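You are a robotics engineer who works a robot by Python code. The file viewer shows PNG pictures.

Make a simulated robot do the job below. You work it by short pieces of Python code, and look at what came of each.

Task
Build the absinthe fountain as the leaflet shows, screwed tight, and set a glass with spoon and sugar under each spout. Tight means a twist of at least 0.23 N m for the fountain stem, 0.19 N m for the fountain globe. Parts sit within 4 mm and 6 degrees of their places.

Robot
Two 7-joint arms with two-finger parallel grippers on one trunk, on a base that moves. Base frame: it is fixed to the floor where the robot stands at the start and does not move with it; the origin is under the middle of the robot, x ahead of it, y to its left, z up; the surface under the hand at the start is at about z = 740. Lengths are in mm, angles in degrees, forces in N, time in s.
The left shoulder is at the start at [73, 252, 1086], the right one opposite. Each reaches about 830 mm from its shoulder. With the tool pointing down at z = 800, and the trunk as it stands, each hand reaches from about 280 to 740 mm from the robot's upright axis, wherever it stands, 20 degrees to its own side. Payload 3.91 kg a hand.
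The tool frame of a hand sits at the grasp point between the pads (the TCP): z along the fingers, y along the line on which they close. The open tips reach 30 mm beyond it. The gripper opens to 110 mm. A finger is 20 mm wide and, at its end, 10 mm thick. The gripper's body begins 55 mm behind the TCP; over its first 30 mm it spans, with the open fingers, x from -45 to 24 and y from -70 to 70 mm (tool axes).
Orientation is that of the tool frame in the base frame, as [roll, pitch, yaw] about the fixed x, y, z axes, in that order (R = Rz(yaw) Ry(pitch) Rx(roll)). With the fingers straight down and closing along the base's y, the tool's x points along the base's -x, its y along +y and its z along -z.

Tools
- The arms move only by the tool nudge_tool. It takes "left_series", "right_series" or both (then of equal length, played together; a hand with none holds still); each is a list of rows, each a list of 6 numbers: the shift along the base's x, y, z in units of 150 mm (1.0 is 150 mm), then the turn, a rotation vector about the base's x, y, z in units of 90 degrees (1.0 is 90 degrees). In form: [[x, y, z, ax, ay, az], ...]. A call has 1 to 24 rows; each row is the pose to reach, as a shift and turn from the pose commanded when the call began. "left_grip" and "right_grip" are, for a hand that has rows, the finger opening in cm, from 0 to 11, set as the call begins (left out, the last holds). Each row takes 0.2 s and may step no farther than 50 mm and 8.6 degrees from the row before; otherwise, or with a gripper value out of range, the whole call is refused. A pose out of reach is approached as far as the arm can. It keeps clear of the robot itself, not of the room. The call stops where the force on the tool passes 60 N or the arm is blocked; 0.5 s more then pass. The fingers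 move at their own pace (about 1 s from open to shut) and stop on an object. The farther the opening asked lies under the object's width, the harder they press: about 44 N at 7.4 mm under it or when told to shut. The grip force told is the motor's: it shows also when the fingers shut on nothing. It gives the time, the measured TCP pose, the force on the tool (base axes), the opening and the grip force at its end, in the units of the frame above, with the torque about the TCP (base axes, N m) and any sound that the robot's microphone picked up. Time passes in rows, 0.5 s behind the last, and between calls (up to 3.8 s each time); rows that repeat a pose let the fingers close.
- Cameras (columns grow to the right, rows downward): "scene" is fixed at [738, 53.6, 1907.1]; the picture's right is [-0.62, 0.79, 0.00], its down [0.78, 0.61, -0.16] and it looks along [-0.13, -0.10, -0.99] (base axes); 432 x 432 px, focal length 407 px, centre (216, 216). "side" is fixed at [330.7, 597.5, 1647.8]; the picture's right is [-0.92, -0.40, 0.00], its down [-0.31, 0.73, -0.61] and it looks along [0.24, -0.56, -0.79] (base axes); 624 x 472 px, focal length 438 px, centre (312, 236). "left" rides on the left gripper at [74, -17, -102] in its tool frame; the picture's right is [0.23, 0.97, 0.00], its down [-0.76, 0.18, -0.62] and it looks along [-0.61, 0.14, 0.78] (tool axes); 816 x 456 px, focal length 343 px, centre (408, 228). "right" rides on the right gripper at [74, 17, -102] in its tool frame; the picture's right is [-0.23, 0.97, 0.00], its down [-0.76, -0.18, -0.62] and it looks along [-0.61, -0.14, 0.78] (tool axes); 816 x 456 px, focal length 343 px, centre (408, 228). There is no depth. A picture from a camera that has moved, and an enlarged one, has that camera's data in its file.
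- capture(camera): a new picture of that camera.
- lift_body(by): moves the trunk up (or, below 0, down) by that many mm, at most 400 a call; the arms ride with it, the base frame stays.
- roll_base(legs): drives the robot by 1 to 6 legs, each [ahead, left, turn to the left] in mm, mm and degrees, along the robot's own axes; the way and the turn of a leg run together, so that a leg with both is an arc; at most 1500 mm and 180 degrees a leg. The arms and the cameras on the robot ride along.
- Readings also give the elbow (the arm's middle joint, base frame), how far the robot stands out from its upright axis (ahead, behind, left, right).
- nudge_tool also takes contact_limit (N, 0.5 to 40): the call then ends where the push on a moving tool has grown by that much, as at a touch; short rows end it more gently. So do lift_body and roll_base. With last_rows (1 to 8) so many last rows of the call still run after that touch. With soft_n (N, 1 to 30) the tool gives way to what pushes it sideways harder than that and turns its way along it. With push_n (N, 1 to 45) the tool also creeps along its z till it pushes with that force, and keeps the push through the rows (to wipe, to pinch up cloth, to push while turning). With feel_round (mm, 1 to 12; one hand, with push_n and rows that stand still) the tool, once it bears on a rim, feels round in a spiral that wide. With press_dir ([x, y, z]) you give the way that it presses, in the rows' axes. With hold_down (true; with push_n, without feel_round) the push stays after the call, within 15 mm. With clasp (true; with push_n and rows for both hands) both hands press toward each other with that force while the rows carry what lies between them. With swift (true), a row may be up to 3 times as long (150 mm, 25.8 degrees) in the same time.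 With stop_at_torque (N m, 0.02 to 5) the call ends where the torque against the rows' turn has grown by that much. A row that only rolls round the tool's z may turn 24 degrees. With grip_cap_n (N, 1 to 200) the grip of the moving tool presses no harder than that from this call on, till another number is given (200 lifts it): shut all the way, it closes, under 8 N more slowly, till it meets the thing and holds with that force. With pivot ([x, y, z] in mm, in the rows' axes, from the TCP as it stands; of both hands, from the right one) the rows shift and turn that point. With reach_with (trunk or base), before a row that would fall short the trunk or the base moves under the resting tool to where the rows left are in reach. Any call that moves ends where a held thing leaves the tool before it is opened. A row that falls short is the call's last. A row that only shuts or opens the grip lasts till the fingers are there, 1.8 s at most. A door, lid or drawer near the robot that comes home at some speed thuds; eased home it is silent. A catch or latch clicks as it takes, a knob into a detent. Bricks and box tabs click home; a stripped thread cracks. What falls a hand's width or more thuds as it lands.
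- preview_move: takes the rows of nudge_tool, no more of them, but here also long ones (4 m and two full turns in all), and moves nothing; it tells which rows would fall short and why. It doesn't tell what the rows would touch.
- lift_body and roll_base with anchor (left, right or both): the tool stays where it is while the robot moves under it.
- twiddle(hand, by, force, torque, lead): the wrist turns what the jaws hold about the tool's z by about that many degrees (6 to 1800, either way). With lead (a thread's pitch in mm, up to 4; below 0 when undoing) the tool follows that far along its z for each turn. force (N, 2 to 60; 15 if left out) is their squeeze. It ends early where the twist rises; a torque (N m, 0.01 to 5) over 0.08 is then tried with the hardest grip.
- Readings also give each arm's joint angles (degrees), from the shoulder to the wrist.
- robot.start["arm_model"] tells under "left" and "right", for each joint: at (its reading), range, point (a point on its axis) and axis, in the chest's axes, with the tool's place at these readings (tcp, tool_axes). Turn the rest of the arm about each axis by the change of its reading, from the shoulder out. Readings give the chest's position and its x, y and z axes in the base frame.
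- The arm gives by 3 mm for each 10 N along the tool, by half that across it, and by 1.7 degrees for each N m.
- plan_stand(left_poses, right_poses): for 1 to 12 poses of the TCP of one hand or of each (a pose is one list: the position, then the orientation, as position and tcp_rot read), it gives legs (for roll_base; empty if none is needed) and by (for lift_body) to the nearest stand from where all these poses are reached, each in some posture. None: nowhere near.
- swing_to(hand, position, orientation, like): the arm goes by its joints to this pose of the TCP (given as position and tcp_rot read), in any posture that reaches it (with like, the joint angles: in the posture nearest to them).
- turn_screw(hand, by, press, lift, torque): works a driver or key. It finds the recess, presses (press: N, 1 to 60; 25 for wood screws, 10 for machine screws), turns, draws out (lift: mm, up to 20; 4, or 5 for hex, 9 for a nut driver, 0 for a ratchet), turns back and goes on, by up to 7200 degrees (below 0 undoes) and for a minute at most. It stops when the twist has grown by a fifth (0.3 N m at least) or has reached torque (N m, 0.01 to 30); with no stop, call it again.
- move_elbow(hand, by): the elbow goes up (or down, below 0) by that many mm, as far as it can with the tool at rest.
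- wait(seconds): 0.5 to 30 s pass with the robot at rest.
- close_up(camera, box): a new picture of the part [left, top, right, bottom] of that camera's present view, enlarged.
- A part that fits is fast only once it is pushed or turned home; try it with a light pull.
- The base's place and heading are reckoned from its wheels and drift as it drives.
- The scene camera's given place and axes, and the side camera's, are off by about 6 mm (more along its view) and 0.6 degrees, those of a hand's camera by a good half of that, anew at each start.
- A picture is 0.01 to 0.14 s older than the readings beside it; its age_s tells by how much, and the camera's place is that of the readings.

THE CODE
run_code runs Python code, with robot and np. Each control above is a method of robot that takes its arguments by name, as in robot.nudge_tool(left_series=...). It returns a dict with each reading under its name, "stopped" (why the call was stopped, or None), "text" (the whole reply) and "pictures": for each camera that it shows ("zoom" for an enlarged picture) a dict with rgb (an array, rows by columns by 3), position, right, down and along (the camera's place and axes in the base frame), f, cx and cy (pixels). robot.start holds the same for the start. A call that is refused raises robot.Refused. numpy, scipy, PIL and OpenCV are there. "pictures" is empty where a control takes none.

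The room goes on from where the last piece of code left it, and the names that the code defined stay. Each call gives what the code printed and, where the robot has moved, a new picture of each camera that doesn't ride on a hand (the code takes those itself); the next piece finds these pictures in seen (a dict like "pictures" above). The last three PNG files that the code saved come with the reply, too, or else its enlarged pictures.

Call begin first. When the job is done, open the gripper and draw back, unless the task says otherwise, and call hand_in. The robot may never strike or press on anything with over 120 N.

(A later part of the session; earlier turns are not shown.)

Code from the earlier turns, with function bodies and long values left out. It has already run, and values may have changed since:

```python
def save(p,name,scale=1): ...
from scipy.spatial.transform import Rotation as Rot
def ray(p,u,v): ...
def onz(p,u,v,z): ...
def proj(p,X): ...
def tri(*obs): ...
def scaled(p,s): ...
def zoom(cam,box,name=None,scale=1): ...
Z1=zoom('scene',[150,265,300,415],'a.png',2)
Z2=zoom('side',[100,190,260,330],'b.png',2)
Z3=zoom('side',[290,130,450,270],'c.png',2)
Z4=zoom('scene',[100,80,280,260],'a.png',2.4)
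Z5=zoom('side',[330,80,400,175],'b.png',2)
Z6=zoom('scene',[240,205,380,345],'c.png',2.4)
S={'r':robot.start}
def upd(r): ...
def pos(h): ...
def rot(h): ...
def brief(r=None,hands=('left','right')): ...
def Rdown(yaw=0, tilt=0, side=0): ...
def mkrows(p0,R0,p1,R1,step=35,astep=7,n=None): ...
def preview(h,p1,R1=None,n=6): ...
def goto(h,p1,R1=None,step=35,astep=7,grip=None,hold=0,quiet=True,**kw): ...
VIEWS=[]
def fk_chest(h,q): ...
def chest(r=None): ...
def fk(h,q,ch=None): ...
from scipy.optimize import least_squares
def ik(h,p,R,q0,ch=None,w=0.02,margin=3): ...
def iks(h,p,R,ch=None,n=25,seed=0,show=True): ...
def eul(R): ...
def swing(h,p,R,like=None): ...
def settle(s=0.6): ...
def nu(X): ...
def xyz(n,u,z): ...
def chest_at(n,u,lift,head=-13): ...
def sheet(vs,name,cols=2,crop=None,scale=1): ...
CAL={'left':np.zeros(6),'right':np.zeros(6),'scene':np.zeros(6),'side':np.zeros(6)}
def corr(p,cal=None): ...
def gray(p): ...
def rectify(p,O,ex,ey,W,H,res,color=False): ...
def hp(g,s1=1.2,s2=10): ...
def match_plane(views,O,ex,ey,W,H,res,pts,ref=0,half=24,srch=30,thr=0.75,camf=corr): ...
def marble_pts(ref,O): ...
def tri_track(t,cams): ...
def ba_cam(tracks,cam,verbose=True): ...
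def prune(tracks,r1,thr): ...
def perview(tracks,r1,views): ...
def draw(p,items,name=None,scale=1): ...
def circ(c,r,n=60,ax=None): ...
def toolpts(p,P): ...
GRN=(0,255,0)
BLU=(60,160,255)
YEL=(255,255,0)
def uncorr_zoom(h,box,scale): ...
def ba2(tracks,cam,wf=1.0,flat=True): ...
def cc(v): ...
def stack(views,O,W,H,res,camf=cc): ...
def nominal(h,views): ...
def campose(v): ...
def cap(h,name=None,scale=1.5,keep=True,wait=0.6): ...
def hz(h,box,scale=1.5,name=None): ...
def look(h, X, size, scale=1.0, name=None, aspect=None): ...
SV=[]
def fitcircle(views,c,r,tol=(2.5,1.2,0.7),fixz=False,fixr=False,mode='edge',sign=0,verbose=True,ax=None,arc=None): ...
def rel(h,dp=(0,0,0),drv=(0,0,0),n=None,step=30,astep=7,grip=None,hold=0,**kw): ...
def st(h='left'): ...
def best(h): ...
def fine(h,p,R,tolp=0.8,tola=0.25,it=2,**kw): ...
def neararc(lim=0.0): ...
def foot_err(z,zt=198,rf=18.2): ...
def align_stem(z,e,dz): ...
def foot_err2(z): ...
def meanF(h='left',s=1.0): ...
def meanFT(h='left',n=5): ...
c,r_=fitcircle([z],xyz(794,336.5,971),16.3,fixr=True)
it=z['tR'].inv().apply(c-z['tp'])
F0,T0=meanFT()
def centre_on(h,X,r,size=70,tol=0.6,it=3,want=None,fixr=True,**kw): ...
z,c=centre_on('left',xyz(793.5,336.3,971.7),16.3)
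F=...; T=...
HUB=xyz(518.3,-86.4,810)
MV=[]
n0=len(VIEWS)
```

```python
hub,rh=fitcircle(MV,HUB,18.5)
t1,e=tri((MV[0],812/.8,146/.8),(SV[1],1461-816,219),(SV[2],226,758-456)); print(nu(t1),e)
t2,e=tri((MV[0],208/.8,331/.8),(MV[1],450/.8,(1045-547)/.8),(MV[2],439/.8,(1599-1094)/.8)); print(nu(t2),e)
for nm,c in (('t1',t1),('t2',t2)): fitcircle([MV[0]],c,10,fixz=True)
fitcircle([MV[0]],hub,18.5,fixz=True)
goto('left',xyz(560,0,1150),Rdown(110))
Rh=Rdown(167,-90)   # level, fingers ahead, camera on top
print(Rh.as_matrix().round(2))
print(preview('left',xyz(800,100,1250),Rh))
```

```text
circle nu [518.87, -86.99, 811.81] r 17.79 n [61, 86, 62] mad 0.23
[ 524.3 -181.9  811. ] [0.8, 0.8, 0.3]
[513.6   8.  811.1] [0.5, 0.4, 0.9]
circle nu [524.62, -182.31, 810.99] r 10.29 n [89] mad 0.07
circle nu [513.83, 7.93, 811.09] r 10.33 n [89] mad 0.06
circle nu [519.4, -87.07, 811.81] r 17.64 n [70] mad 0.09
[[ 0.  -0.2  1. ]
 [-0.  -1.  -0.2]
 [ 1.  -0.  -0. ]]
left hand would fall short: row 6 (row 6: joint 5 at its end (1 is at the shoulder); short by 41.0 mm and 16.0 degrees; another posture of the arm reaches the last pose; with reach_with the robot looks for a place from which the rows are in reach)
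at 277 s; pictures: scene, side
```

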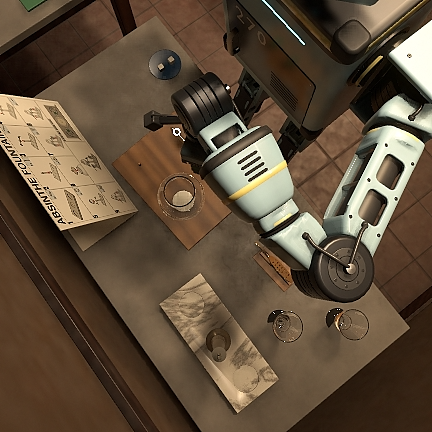

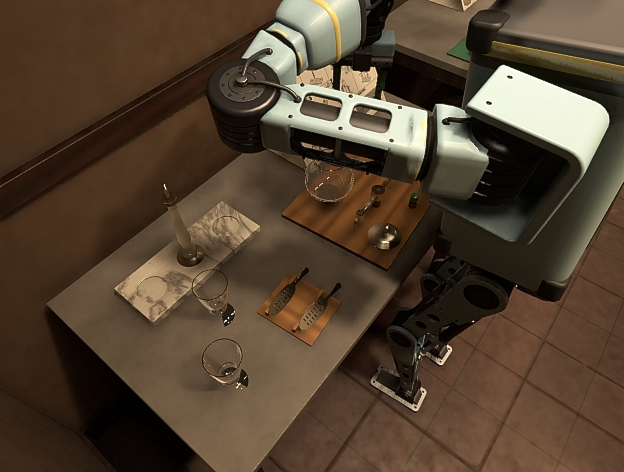

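```python
def Rlevel(az,down=0,roll=0):
    # fingers point along azimuth az (deg from base x), 'down' degrees below level, camera on top; roll about the fingers
    return Rdown(az+180,-(90-down))*Rot.from_euler('z',roll,degrees=True)
for az,roll in [(-60,0),(-80,0),(-40,0),(-60,90),(-60,-90)]:
    print(az,roll,preview('left',xyz(760,80,1250),Rlevel(az,0,roll),n=10))
```

```text
-60 0 every row is in reach
-80 0 every row is in reach
-40 0 every row is in reach
-60 90 every row is in reach
-60 -90 every row is in reach
at 277 s; pictures: scene, side
```

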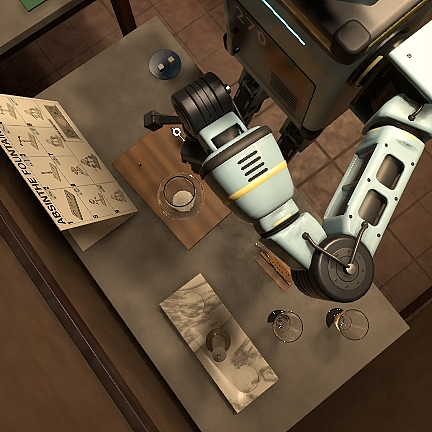

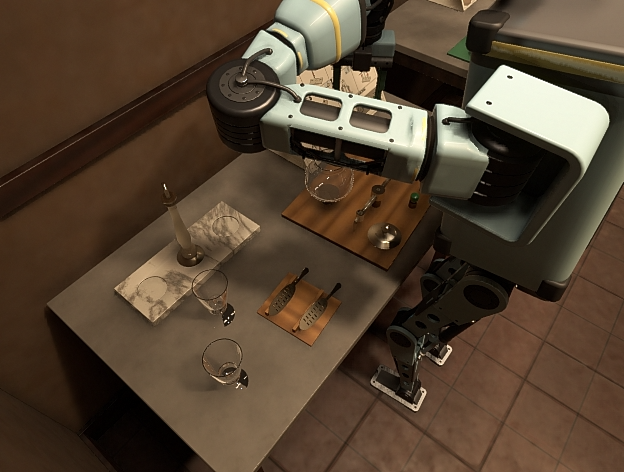

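```python
# fixed cameras, calibrated on points measured with the left camera
for Z,c in ((Z1,'scene'),(Z4,'scene'),(Z6,'scene'),(Z2,'side'),(Z3,'side'),(Z5,'side')): Z['cam']=c
def mpt(i,j,z=760.3): return xyz(697+j*.25,139+i*.25,z)
PS={'scene':[(Z1,(289,49),mpt(96,85)),(Z1,(55,229),mpt(79,644)),(Z1,(742,657),mpt(1501,128)),(Z1,(504,853),mpt(1482,688)),(Z1,(394,440),mpt(790,387)),
  (Z4,(124,317),xyz(659.3,-190,994)),(Z4,(146,352),xyz(659.3,-190,951)),(Z4,(571,438),xyz(519,-87,811.5)),(Z4,(441,299),xyz(524.4,-182,811)),(Z4,(703,582),xyz(513.7,8,811))],
 'side':[(Z2,(442,893),mpt(1501,128)),(Z2,(181,665),mpt(1482,688)),(Z2,(679,398),xyz(794,336.5,787.5)),(Z2,(435,669),mpt(1270,401)),(Z5,(581,108),xyz(659.3,-190,994)),(Z5,(567,245),xyz(659.3,-190,951)),(Z3,(680,401),xyz(519,-87,811.5)),(Z3,(792,259),xyz(524.4,-182,811)),(Z3,(559,556),xyz(513.7,8,811))]}
for cam,L in PS.items():
    def res(c): return np.r_[np.concatenate([(proj(corr(Z,c),X)-uv)/Z['f']*1100/0.6 for Z,uv,X in L]),c[:3]/8,c[3:]/0.7]
    s=least_squares(res,np.zeros(6)); CAL[cam]=s.x; print(cam,s.x.round(2).tolist(),(s.fun[:-6]*0.6).round(1))
GV=[]
for roll in (0,-90):
    goto('left',xyz(740,0,1250),Rlevel(-70,0,roll),grip=5); p0,R0=best('left')
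    z=look('scene',p0+R0.apply([0,0,-80]),300,2.2); z['tp'],z['tR']=p0,R0; its=[]
    ax=np.array([0,1,0]) if roll==0 else np.array([1,0,0])
    for a in range(-100,101,20): its.append((toolpts(z,[ax*a+[0,0,40],ax*a+[0,0,-200]]),YEL if a==0 else BLU,'line'))
    for b in range(40,-201,-20): its.append((toolpts(z,[ax*100+[0,0,b],-ax*100+[0,0,b]]),YEL if b==0 else BLU,'line'))
    draw(z,its,'ab'[len(GV)]+'.png'); GV.append(z); st()
```

```text
scene [-6.45, -5.9, 9.73, 0.14, 0.37, -0.07] [-0.7 -1.3 -1.5 -1.2  1.3  0.5  0.1  0.3 -0.4 -0.1  0.1  0.4  0.4  1.1  0.   0.2 -0.3  0.   0.6 -0.3]
side [4.07, -3.28, -1.89, -0.5, -0.15, -0.2] [-0.7  1.  -0.4  0.   0.2  0.3  0.7 -1.2  0.1 -0.1  0.   1.5  0.2 -0.7 -0.1 -0.9  0.   0. ]
left nu [741.1, -0.1, 1250.6] [-173.1, -89.9, -76.9] F [-0.5, 0.5, 1.0] T [-0.01, -0.04, 0.03] w 49.9 gf 0.1 q [68.6, 47.8, -56.3, 116.6, -114.9, 19.1, 12.2] elb [472.0, 402.0, 1160.0]
left nu [740.2, -0.1, 1248.0] [90.3, 0.1, 19.9] F [-0.3, -0.5, 0.3] T [0.01, 0.01, -0.01] w 49.9 gf 0.1 q [52.4, 36.3, -34.2, 117.0, -111.1, 35.2, 87.1] elb [465.0, 356.0, 1080.0]
at 285 s; pictures: scene, side, a.png, b.png
```

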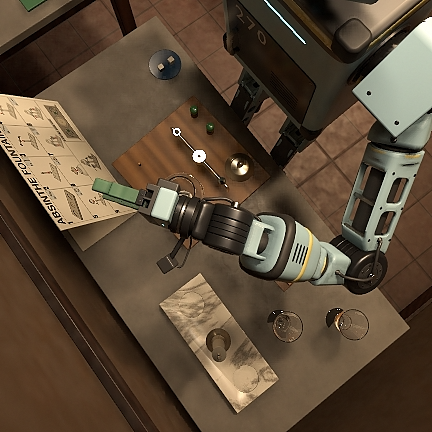

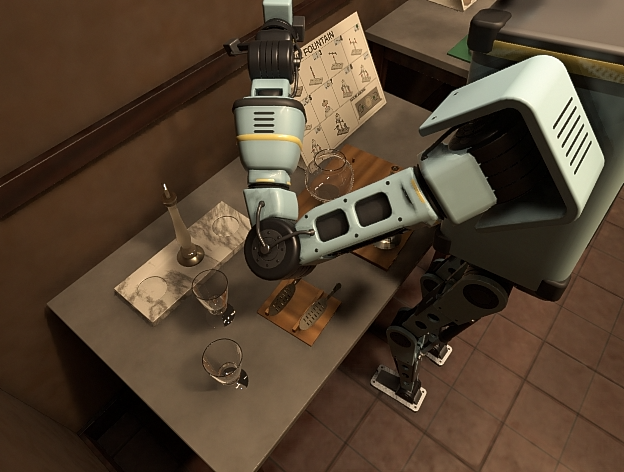

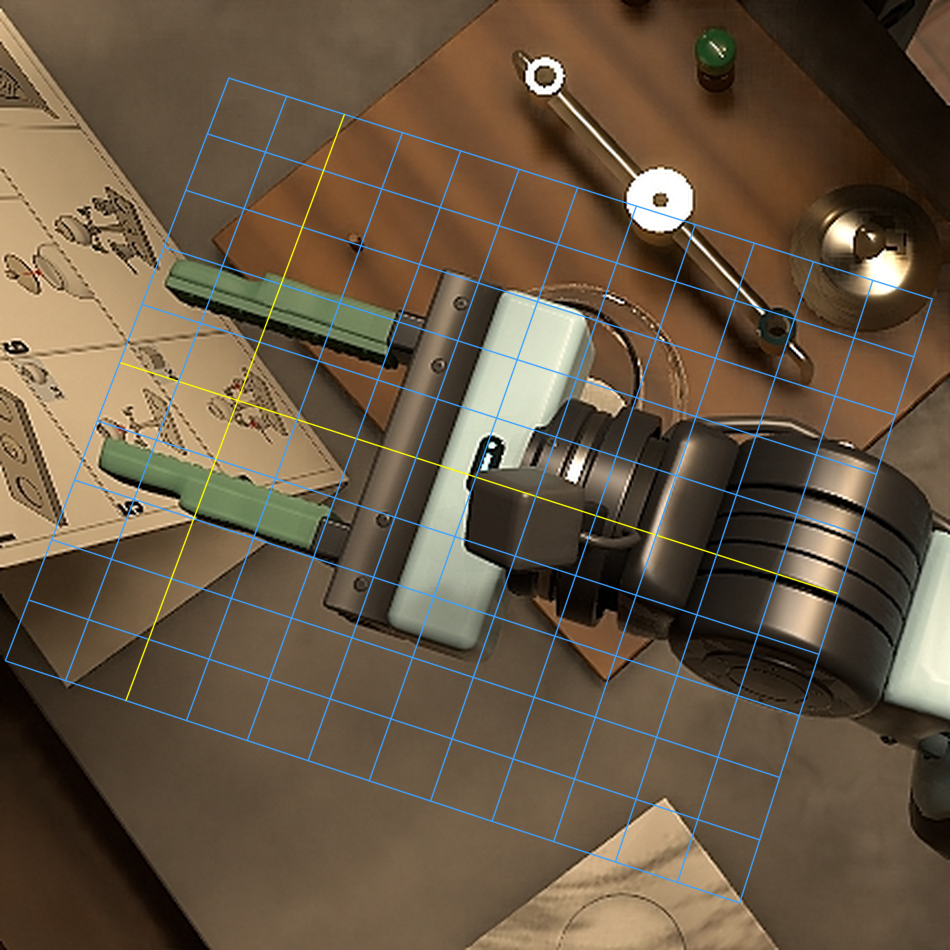

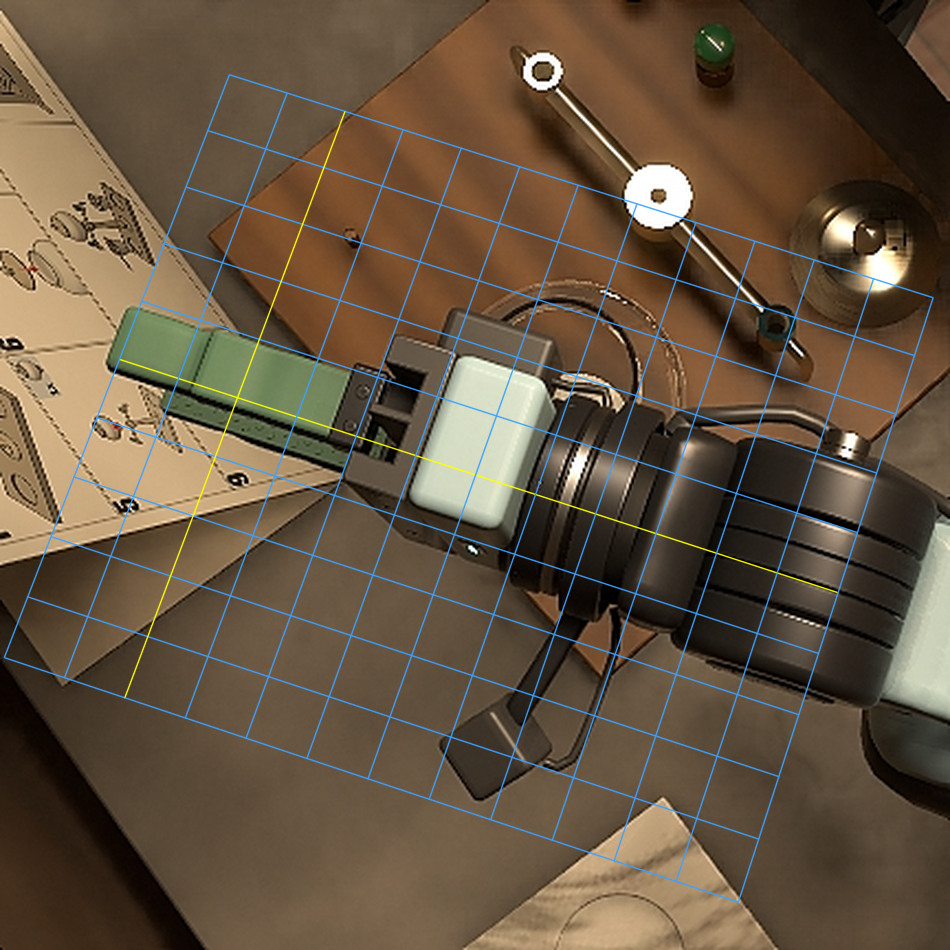

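```python
cZ3,cZ4,cZ5=corr(Z3),corr(Z4),corr(Z5)
g,e=tri((cZ4,458,641),(cZ3,356,201)); print(nu(g),e)
g,rg=fitcircle([cZ3,cZ4],g,41,mode='dark',tol=(3,1.5))
gf,e=tri((cZ4,478,695),(cZ3,345,418)); print('floor',nu(gf),e)
gf,rf=fitcircle([cZ3,cZ4],gf,29)
prof=[(0,41),(-12,41),(-20,47),(-35,57),(-50,62),(-62,64),(-75,62),(-90,55),(-105,42),(-115,29)]
draw(cZ3,[(circ(g+[0,0,a],b),GRN,'line') for a,b in prof],'a.png')
draw(cZ4,[(circ(g+[0,0,a],b),GRN,'line') for a,b in prof],'b.png')
for nm,a,b in [('key1',(541,169),(1002,337)),('key2',(634,268),(927,443)),('lidknob',(807,483),(735,655)),('lid',(803,502),(723,713)),('board',(538,89),(1117,373))]:
    X,e=tri((cZ4,*a),(cZ3,*b)); print(nm,nu(X),e)
```

```text
[630.3 -21.5 902.3] [0.3, 0.3]
circle nu [630.79, -21.54, 902.03] r 38.53 n [79, 83] mad 0.24
floor [630.4 -21.  786.5] [0.5, 0.5]
circle nu [630.38, -20.42, 786.26] r 29.69 n [69, 62] mad 0.17
key1 [ 440.2 -210.7  792.5] [0.0, 0.0]
key2 [ 436.6 -141.2  792.5] [0.1, 0.1]
lidknob [441.2  -1.4 796.7] [0.0, 0.0]
lid [440.8  -1.5 761.7] [0.2, 0.2]
board [ 403.9 -261.9  751.4] [0.1, 0.1]
at 285 s; pictures: a.png, b.png
```

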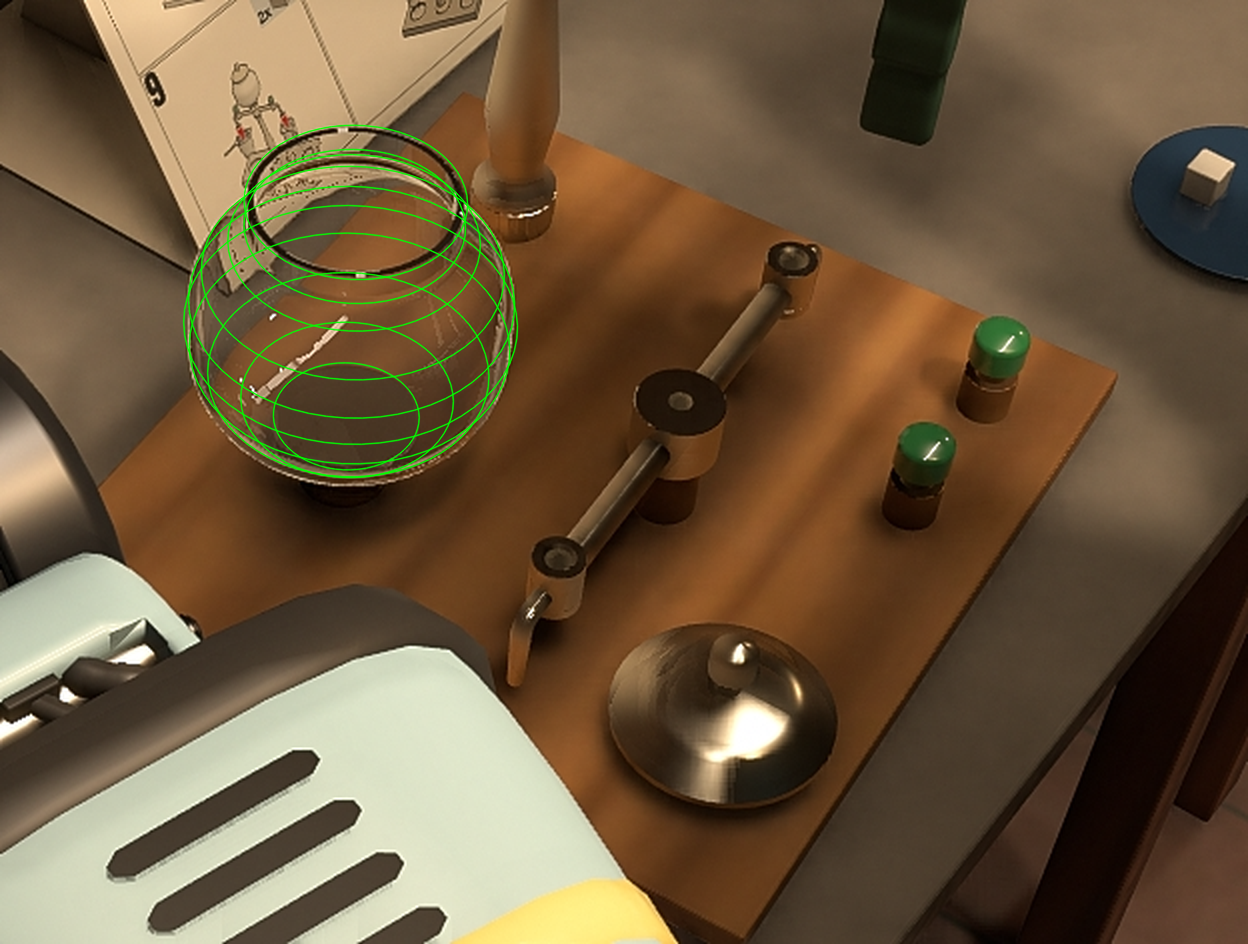

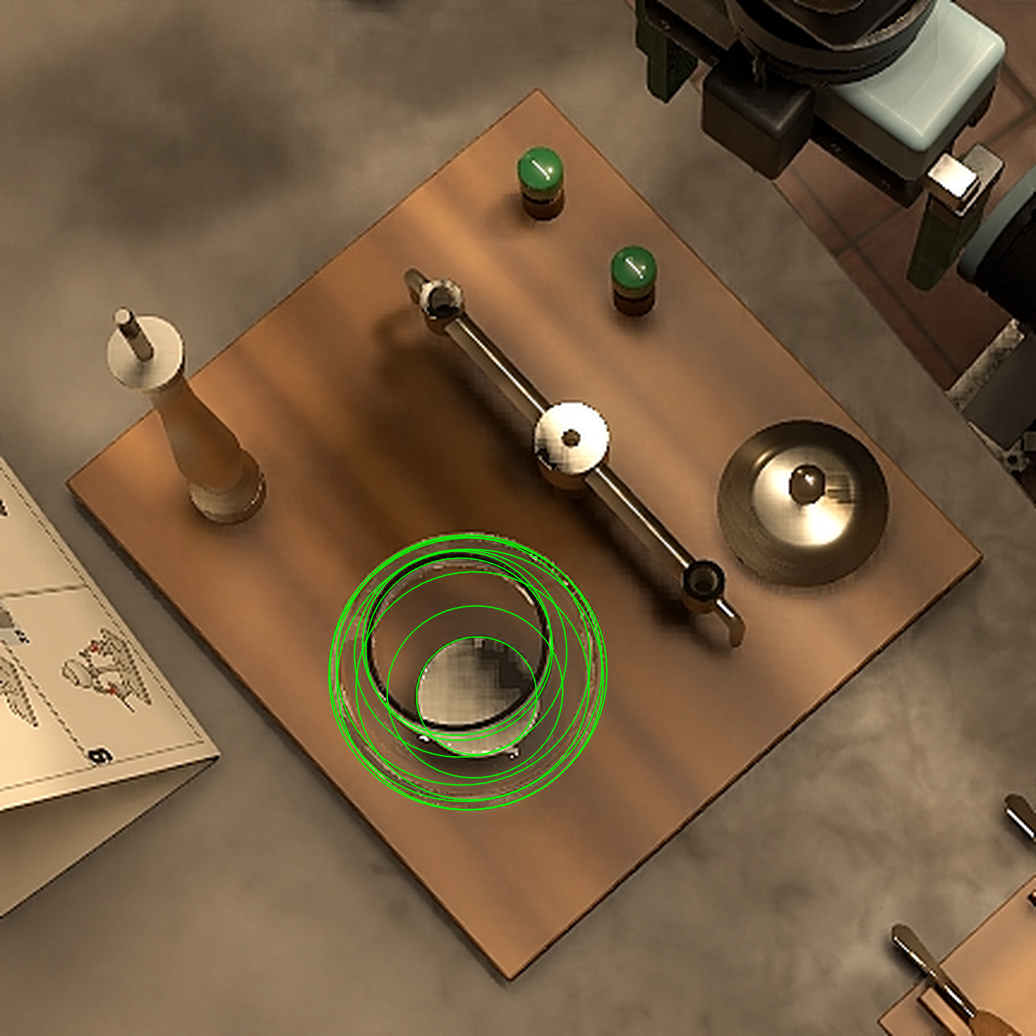

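```python
def safe_goto(h,p,R,**kw):
    t=preview(h,p,R,n=10)
    if 'every row' not in t: raise RuntimeError(t)
    r=goto(h,p,R,**kw)
    if r['stopped']: raise RuntimeError(r['stopped'])
    return r
GLOBE=xyz(630.6,-21,902)
HUB=xyz(519.1,-87,811.5); Rm=Rdown(80.25)
safe_goto('left',xyz(580,0,1150),Rdown(100)); st()
safe_goto('left',HUB+[0,0,180],Rm); st()
r=upd(robot.move_elbow(hand='left',by=40)); st()
safe_goto('left',HUB+[0,0,55],Rm,grip=5.5,step=20); fine('left',HUB+[0,0,55],Rm); st()
z,c=centre_on('left',HUB,17.7,size=90,fixr=False)
save(cap('left'),'b.png',1.5)
```

```text
left nu [580.5, -1.5, 1151.2] [179.9, -0.5, -80.2] F [-0.3, 1.2, 0.8] T [0.02, -0.03, 0.0] w 49.9 gf 0.1 q [99.8, 27.9, -77.8, 118.4, -81.5, 100.3, 24.2] elb [557.0, 302.0, 1281.0]
goto left err [ 1.3 -4.8  1.2] 0.52

left nu [516.7, -82.6, 990.3] [180.0, 0.5, -99.9] F [-0.3, -0.2, -0.3] T [0.04, -0.02, 0.04] w 49.9 gf 0.0 q [85.0, 13.1, -93.9, 118.9, -103.4, 90.3, 19.2] elb [574.0, 219.0, 1189.0]
left nu [516.6, -82.5, 990.3] [-179.9, 0.5, -99.8] F [-0.6, -0.6, 0.5] T [0.01, -0.02, 0.02] w 49.9 gf 0.1 q [90.9, 12.5, -99.2, 118.9, -100.2, 84.1, 20.5] elb [581.0, 213.0, 1221.0]
goto left err [-1.5  4.4  0.8] 0.29

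left nu [518.6, -87.5, 866.0] [-180.0, 0.2, -99.4] F [-0.4, 0.2, 0.3] T [0.01, 0.02, 0.01] w 55.1 gf 0.1 q [79.6, 10.2, -110.0, 108.1, -114.3, 74.8, 17.7] elb [564.0, 203.0, 1152.0]
in tool [-0.1  0.2 55.8] nu [518.2 -86.  811.5] r 17.88
at 296 s; pictures: scene, side, a.png, b.png
```

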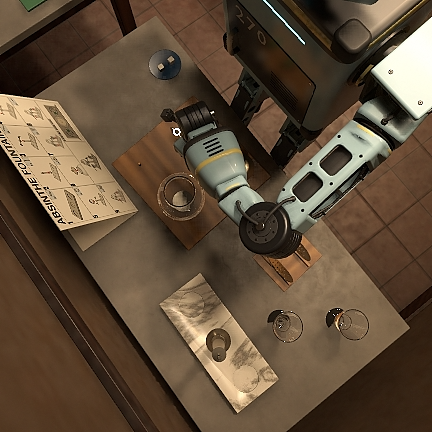

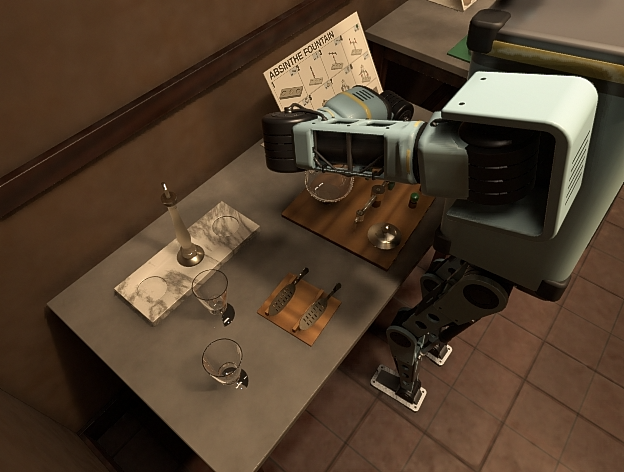

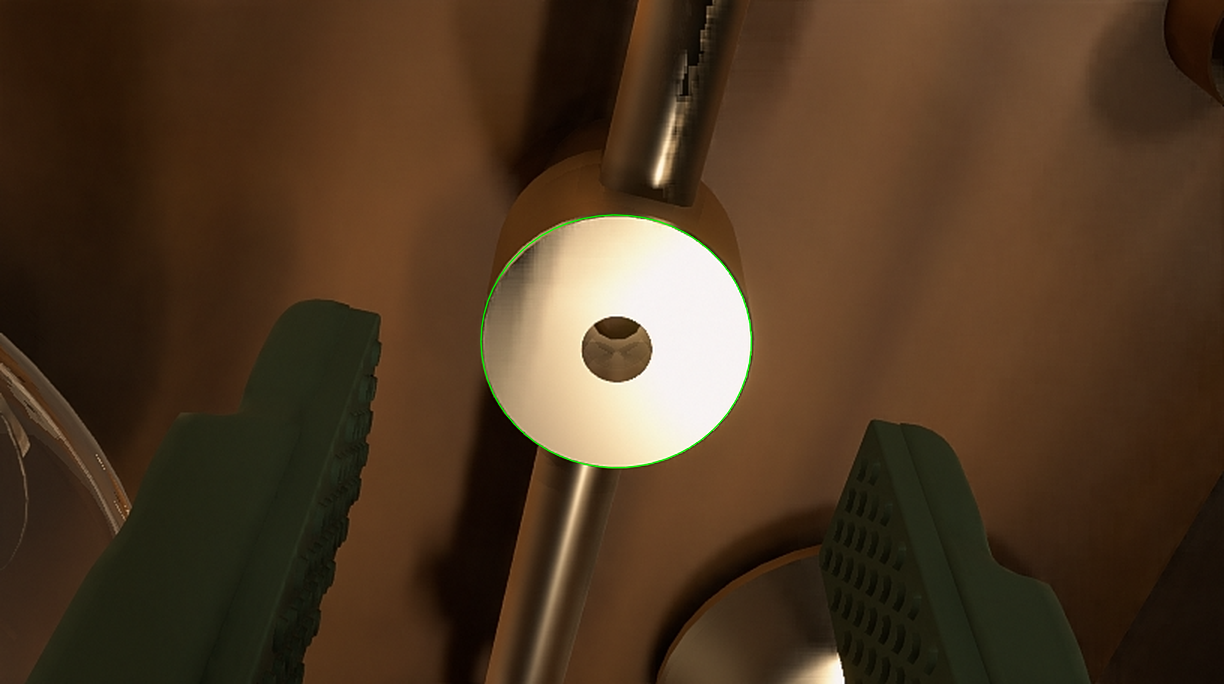

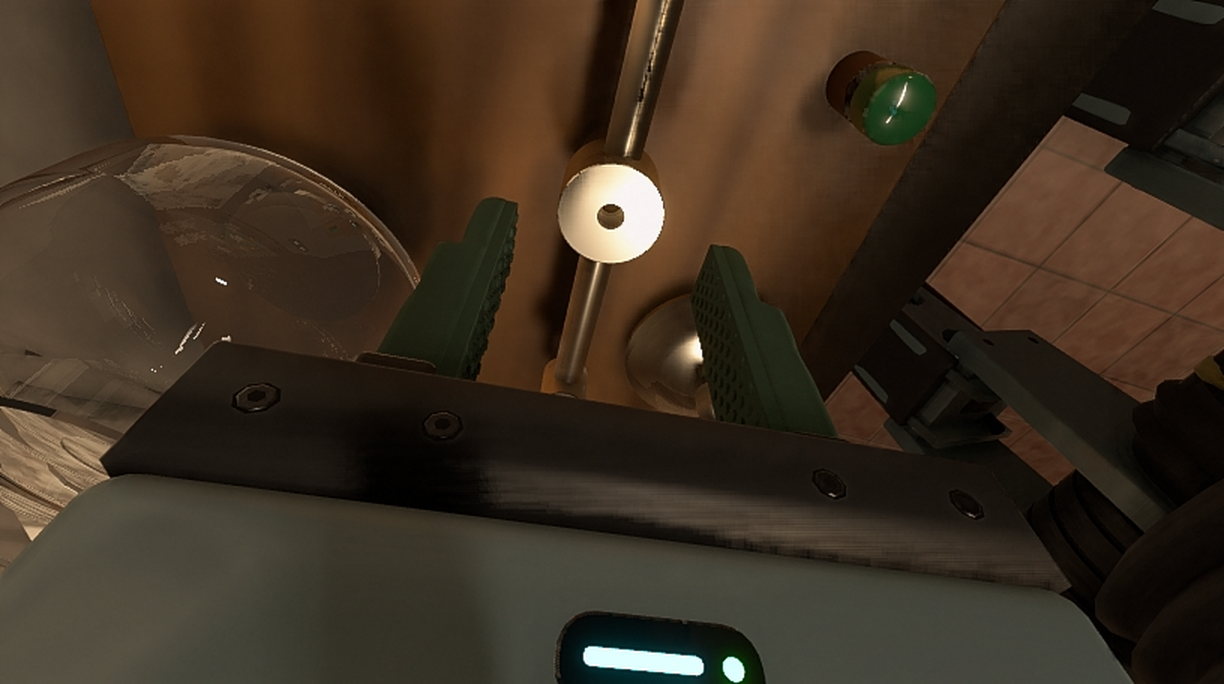

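```python
_goto=goto
def goto(h,p1,R1=None,step=35,astep=7,grip=None,hold=0,**kw):
    R1=rot(h) if R1 is None else R1
    for it in range(8):
        settle(0.5)
        rows=mkrows(pos(h),rot(h),p1,R1,step,astep)
        last=len(rows)+hold<=24
        rows=rows+[rows[-1]]*hold if last else rows[:min(24,len(rows))]
        a={h+'_series':[[float(x) for x in r] for r in rows]}
        if grip is not None: a[h+'_grip']=float(grip)
        r=upd(robot.nudge_tool(**a,**kw))
        if r['stopped'] or last: break
    settle(0.5)
    e=np.asarray(p1)-pos(h); ea=np.degrees((R1*rot(h).inv()).magnitude())
    if r['stopped'] or np.linalg.norm(e)>4 or ea>1.5:
        print('goto',h,'err',e,round(ea,2),r['stopped'])
    return r
r=rel('left',[0,0,-52.5],step=8,contact_limit=5); settle(); st()
assert not r['stopped']
z,c=centre_on('left',HUB,17.8,size=70,fixr=False,it=2,tol=0.8)
rel('left',grip=0,hold=3); print(meanF()); st()
r=rel('left',[0,0,8],step=2,contact_limit=15); print(meanF()); st()
r=rel('left',[0,0,32],step=4,contact_limit=10); print(meanF()); st()
save(cap('left'),'b.png',1.5)
```

```text
left nu [518.9, -86.7, 814.2] [-180.0, 0.2, -99.4] F [-0.8, 0.2, -1.2] T [0.0, 0.03, -0.03] w 55.1 gf 0.1 q [74.5, 9.0, -113.2, 101.6, -118.8, 70.6, 15.7] elb [552.0, 197.0, 1121.0]
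in tool [1.  0.3 2.3] nu [519.8 -87.5 811.5] r 17.57
in tool [-0.7  0.3  2.6] nu [518.6 -87.5 811.5] r 17.63
[-0.9 -0.2 -0.2]
left nu [518.0, -87.3, 815.1] [180.0, 0.1, -99.8] F [-1.5, 0.6, -0.1] T [0.0, -0.01, 0.02] w 34.1 gf 44.3 q [74.5, 8.8, -113.2, 101.3, -118.7, 70.6, 15.2] elb [553.0, 197.0, 1122.0]
[-0.1  0.3 -2.6]
left nu [519.5, -86.8, 824.0] [180.0, 0.1, -99.8] F [-0.6, 0.1, -2.9] T [0.0, 0.02, -0.01] w 34.1 gf 44.1 q [75.3, 9.1, -112.7, 102.7, -118.2, 71.4, 15.6] elb [558.0, 196.0, 1124.0]
[ 0.2  0.1 -2.9]
left nu [520.4, -87.7, 854.1] [180.0, 0.1, -99.8] F [-0.3, 0.3, -2.4] T [0.01, 0.0, -0.02] w 34.1 gf 44.1 q [78.1, 9.9, -110.5, 106.4, -115.5, 74.1, 16.5] elb [562.0, 205.0, 1137.0]
at 310 s; pictures: scene, side, a.png, b.png
```

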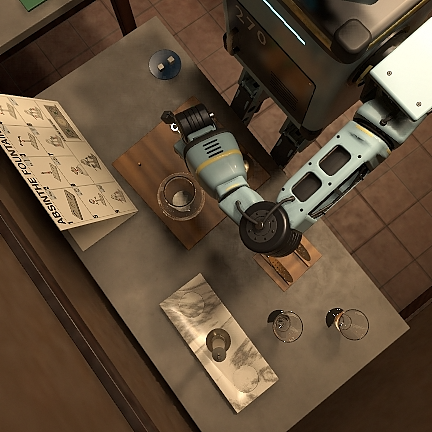

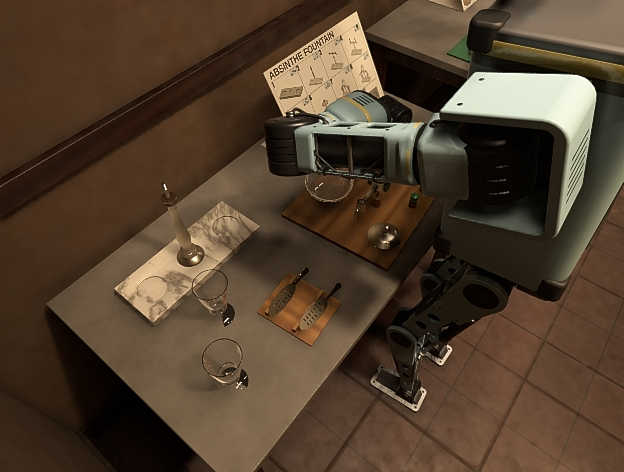

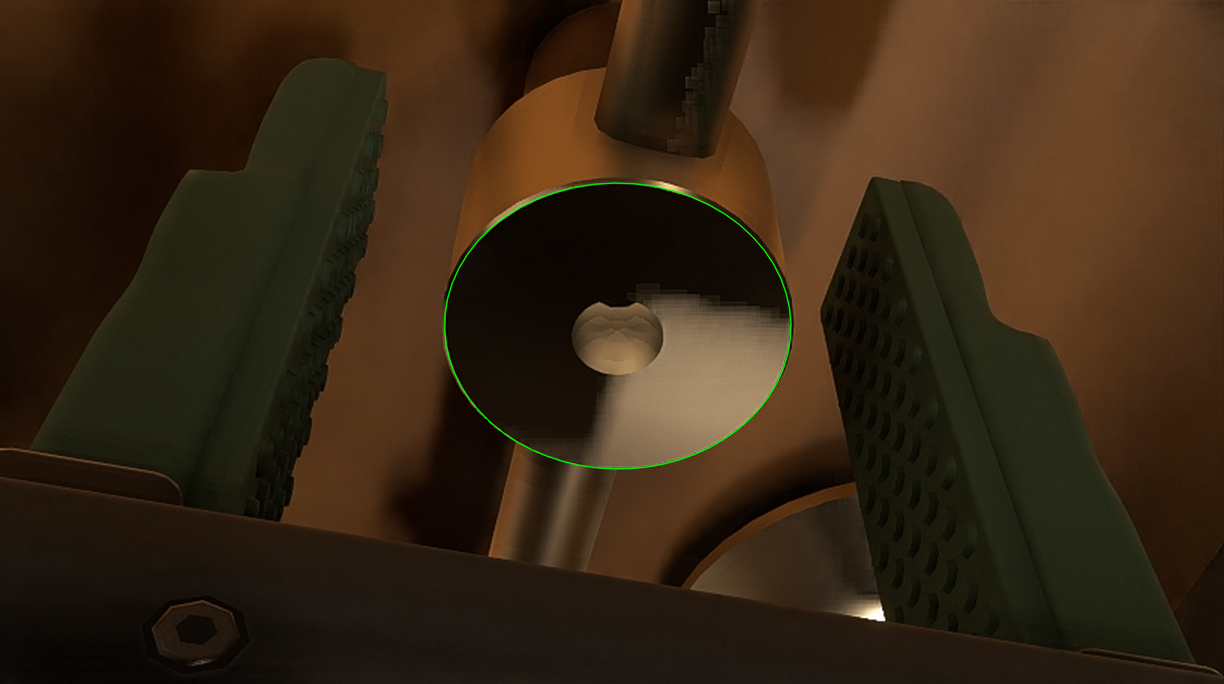

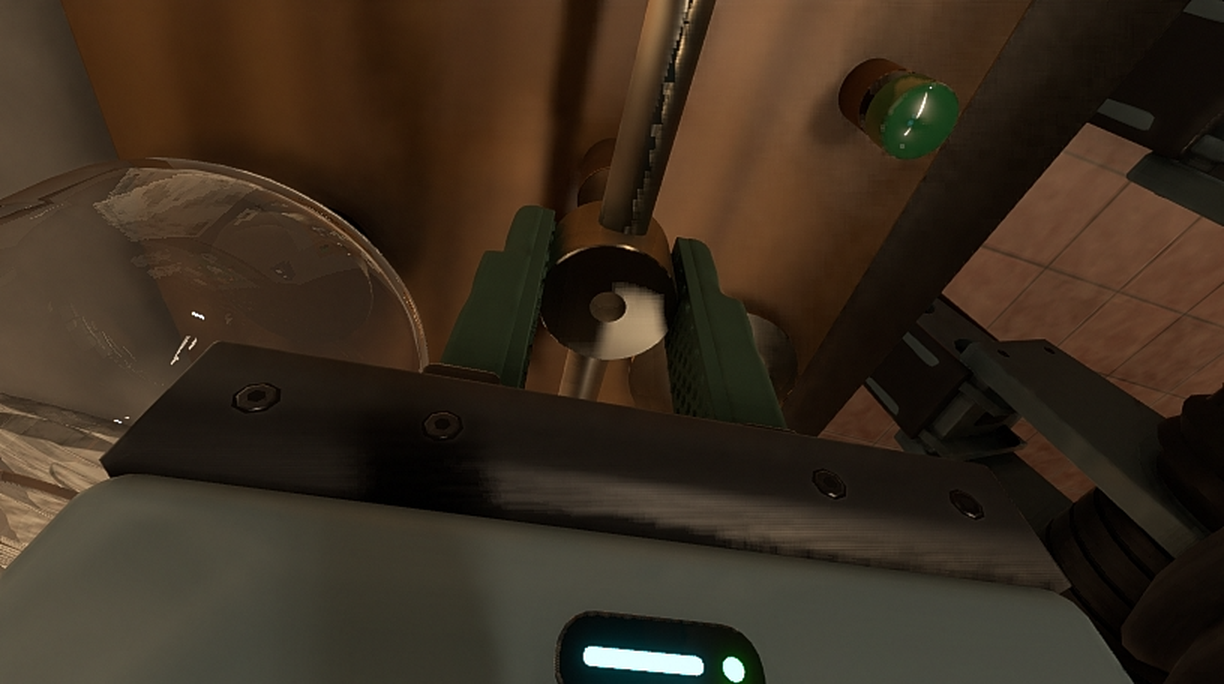

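```python
safe_goto('left',xyz(515,-87,1000),Rm,step=20)
safe_goto('left',xyz(600,50,1130),Rm,step=25)
Rf=Rdown(75.25)
AX=xyz(793.3,336,0)
safe_goto('left',AX+[0,0,1130],Rf,step=25)
safe_goto('left',AX+[0,0,1058],Rf,step=15); fine('left',AX+[0,0,1058],Rf); settle(); st()
z=look('left',AX+[0,0,1000],110,1.5)
def hub_in_tool(z):
    c,r_=fitcircle([z],toolpts(z,[-0.7,0,2.6]),17.6,fixr=True,verbose=False); return c,z['tR'].inv().apply(c-z['tp'])
c,t=hub_in_tool(z); print('hub in tool',t)
draw(z,[(circ(c,17.6),GRN,'line'),(circ(AX+[0,0,971.5],16.3),YEL,'line')],'a.png')
zs=look('side',AX+[0,0,1010],250,1.5,'b.png')
```

```text
left nu [793.0, 336.1, 1057.8] [179.9, -0.1, -104.9] F [0.5, -0.2, -2.5] T [0.01, 0.01, -0.04] w 34.1 gf 44.1 q [94.9, 48.7, -88.5, 66.8, -91.2, 89.6, -73.9] elb [489.0, 401.0, 1252.0]
hub in tool [-0.3 -0.2  2.4]
at 325 s; pictures: scene, side, a.png, b.png
```

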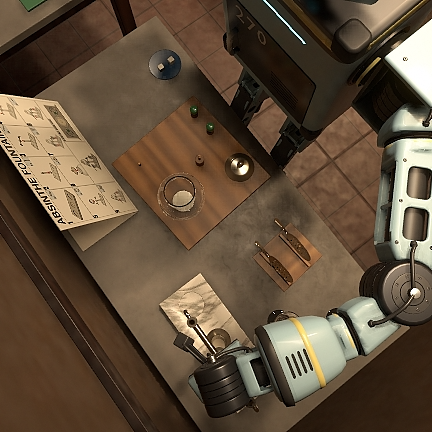

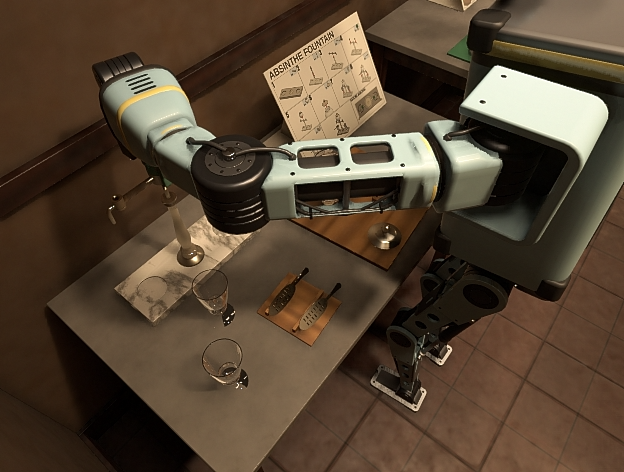

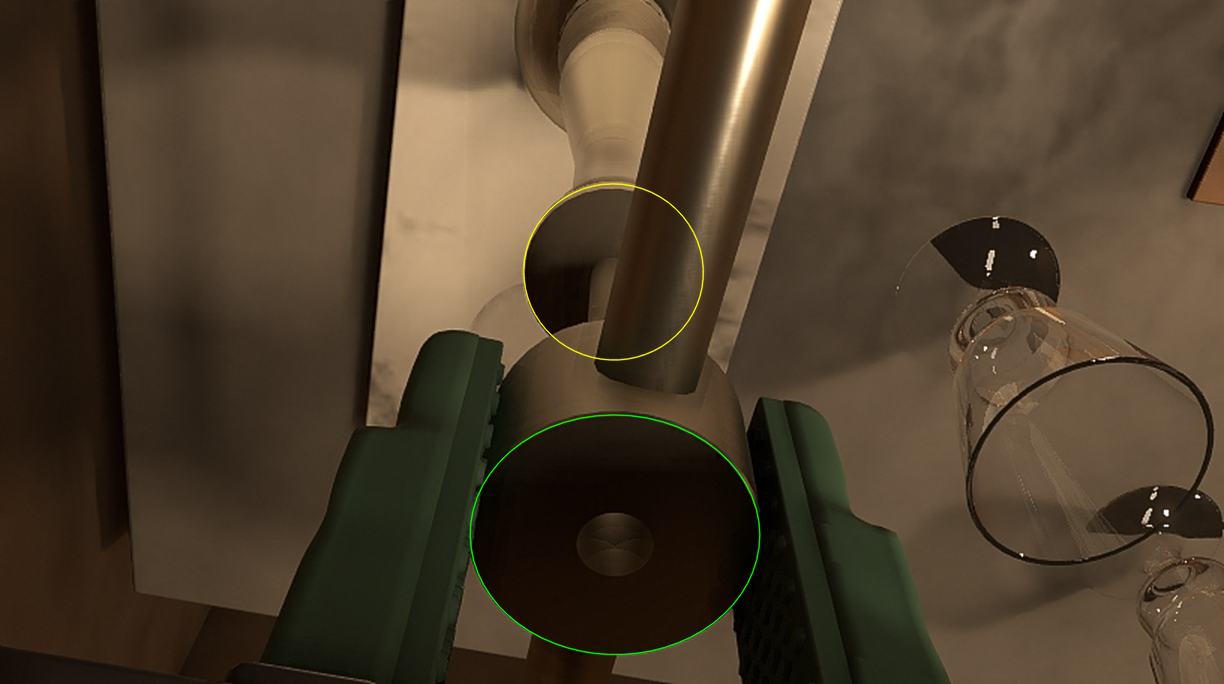

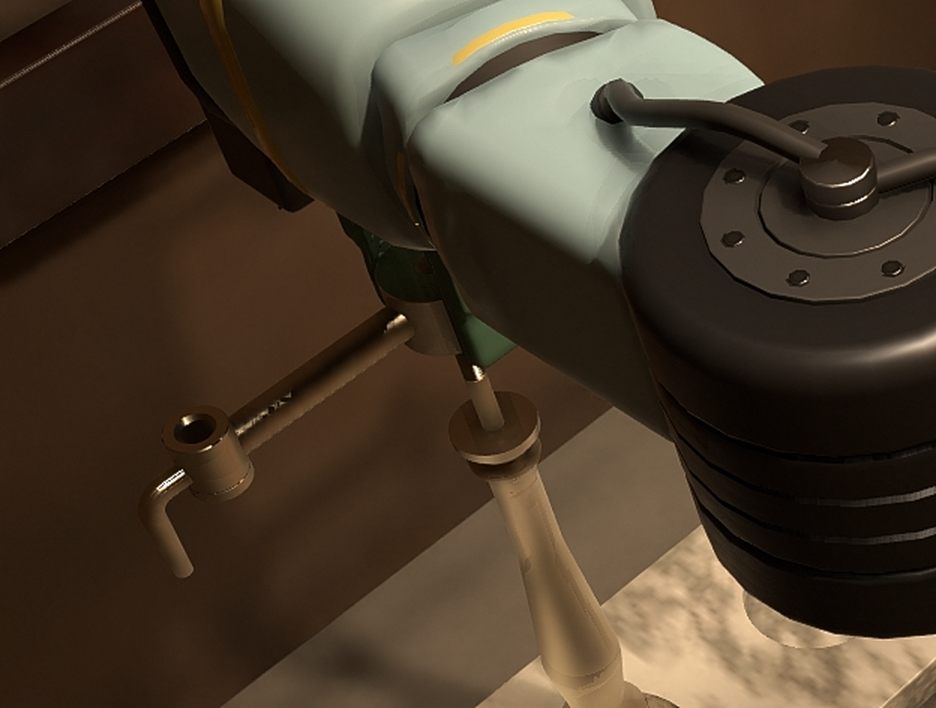

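```python
def imgarc(a0,a1):
    # keep the part of the circle whose picture direction lies between a0 and a1 (deg; 0=right, 90=up)
    def f(v,D):
        a=np.degrees(np.arctan2(-(D@np.asarray(v['down'])),D@np.asarray(v['right'])))
        return (a-a0)%360<(a1-a0)%360
    return f
def hub_err():
    settle(); z=look('left',AX+[0,0,1000],110,1.5)
    c,t=hub_in_tool(z); s,_=fitcircle([z],AX+[0,0,971.5],16.3,fixz=True,fixr=True,arc=imgarc(80,215),sign=1,tol=(2,1,0.6),verbose=False)
    b=toolpts(z,[t[0],t[1],29]); print('shoulder',nu(s),'hub bottom',nu(b),'err',nu(s-b))
    draw(z,[(circ(c,17.6),GRN,'line'),(circ(s,16.3),YEL,'line')],'a.png'); return s-b
e=hub_err()
rel('left',np.r_[e[:2],-8],n=4); e=hub_err()
if np.linalg.norm(e[:2])>0.5: rel('left',np.r_[e[:2],-1],hold=1); e=hub_err()
r=rel('left',[0,0,-18],n=18,contact_limit=4); print(meanF()); st()
```

```text
shoulder [793.  336.6 971.5] hub bottom [ 792.3  337.1 1028.6] err [  0.8  -0.5 -57.1]
shoulder [793.8 335.6 971.5] hub bottom [ 795.   335.6 1020.3] err [ -1.2   0.  -48.8]
shoulder [793.5 336.9 971.5] hub bottom [ 793.3  336.5 1020.7] err [  0.2   0.4 -49.2]
STOP: stopped in row 9 (left hand): the force on the tool changed by as much as was asked; the commanded pose now lies on the row's line, as far along as the tool got
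[ 0.7 -1.9 -1.9]
left nu [794.0, 336.3, 1043.1] [179.9, -0.2, -104.9] F [1.4, -1.1, -1.7] T [-0.07, -0.02, -0.01] w 34.1 gf 44.3 q [94.7, 48.8, -90.6, 66.8, -90.4, 87.3, -74.0] elb [490.0, 401.0, 1248.0]
at 332 s; pictures: scene, side, a.png
```

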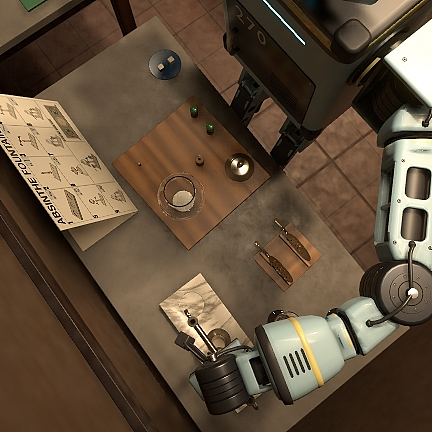

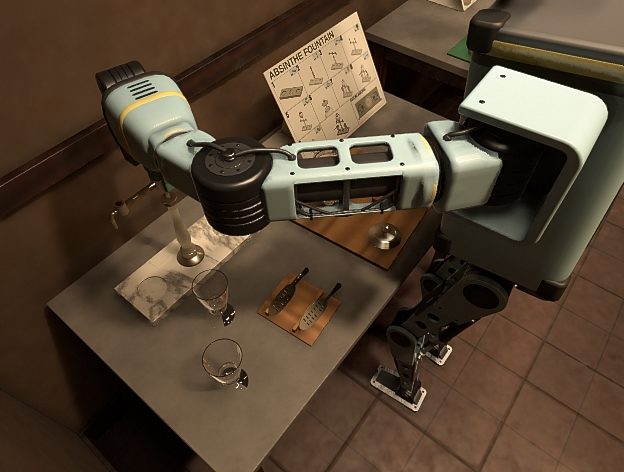

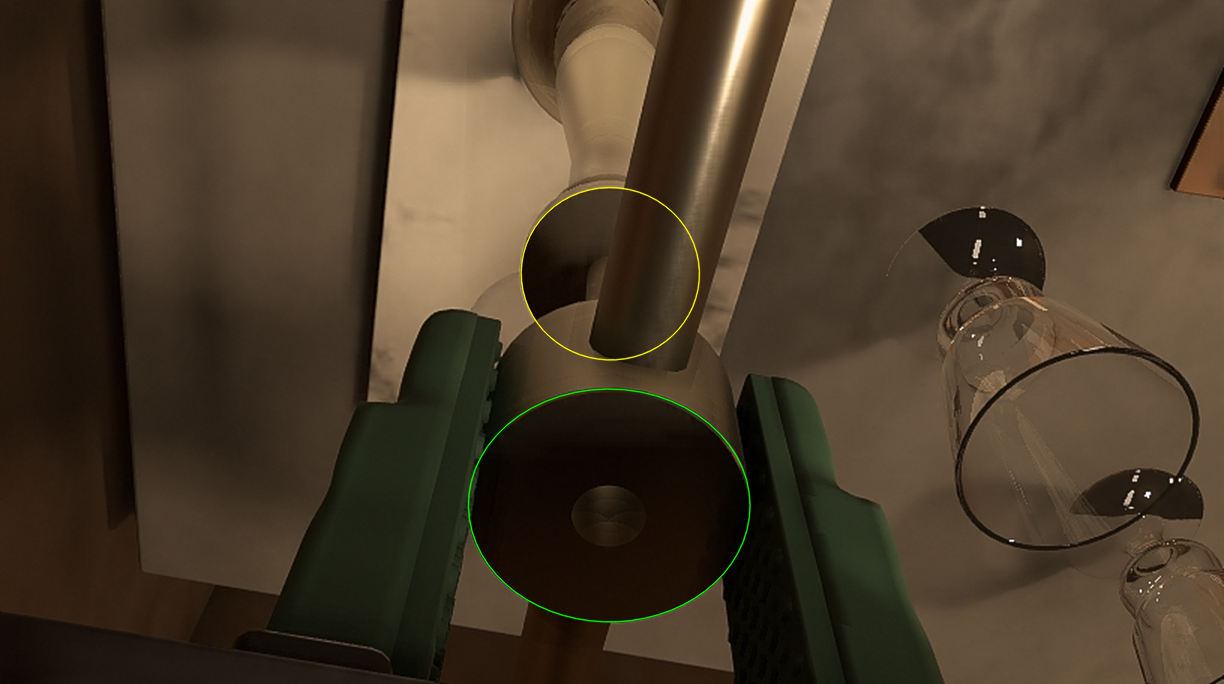

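```python
def insert(h,depth,limit=5,maxit=10,step=1.0,gain=0.3,w=0.0):
    z0=pos(h)[2]
    for i in range(maxit):
        left=depth-(z0-pos(h)[2])
        if left<0.5: break
        F=meanF(h,0.6); lat=F[:2]
        d=np.clip(lat*gain,-1,1) if np.linalg.norm(lat)>0.8 else np.zeros(2)
        if np.linalg.norm(d)>0: rel(h,np.r_[d,0],hold=1)
        dz=min(left,20); za=pos(h)[2]
        r=rel(h,[0,0,-dz],n=int(max(2,min(24,dz/step))),contact_limit=limit); F=meanF(h,0.6)
        print(i,'nu',nu(pos(h)).round(1).tolist(),'F',F,'T',S['r'][h+'_ft_torque'])
        if r['stopped'] and np.linalg.norm(F[:2])<1.0 and F[2]+w>1.5: print('bears'); break
        if F[2]+w>10: print('high force'); break
insert('left',48,limit=5,w=2.8,maxit=6)
z=look('left',AX+[0,0,1000],110,1.5,'a.png')
zs=look('side',AX+[0,0,1000],250,1.5,'b.png')
```

```text
STOP: stopped in row 20 (left hand): the force on the tool changed by as much as was asked; the commanded pose now lies on the row's line, as far along as the tool got
0 nu [794.5, 334.8, 1027.1] F [-1.3 -2.5 -2.7] T [-0.02, 0.04, 0.01]
1 nu [793.4, 335.3, 1007.0] F [ 1.  -2.2 -2. ] T [-0.03, -0.05, 0.01]
STOP: stopped in row 8 (left hand): the force on the tool changed by as much as was asked; the commanded pose now lies on the row's line, as far along as the tool got
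2 nu [794.8, 335.7, 1003.0] F [-0.4 -0.2 -2.6] T [0.02, 0.0, -0.01]
STOP: stopped in row 4 (left hand): the force on the tool changed by as much as was asked; the commanded pose now lies on the row's line, as far along as the tool got
3 nu [794.6, 333.9, 1002.9] F [ 0.  -0.3 -2.3] T [0.02, 0.03, 0.02]
STOP: stopped in row 4 (left hand): the force on the tool changed by as much as was asked; the commanded pose now lies on the row's line, as far along as the tool got
4 nu [794.0, 333.7, 1002.9] F [ 0.2 -0.  -2.8] T [0.04, 0.01, -0.01]
STOP: stopped in row 5 (left hand): the force on the tool changed by as much as was asked; the commanded pose now lies on the row's line, as far along as the tool got
5 nu [793.2, 335.3, 1002.5] F [-0.2 -0.6 -2.4] T [0.0, -0.03, 0.02]
at 356 s; pictures: scene, side, a.png, b.png
```

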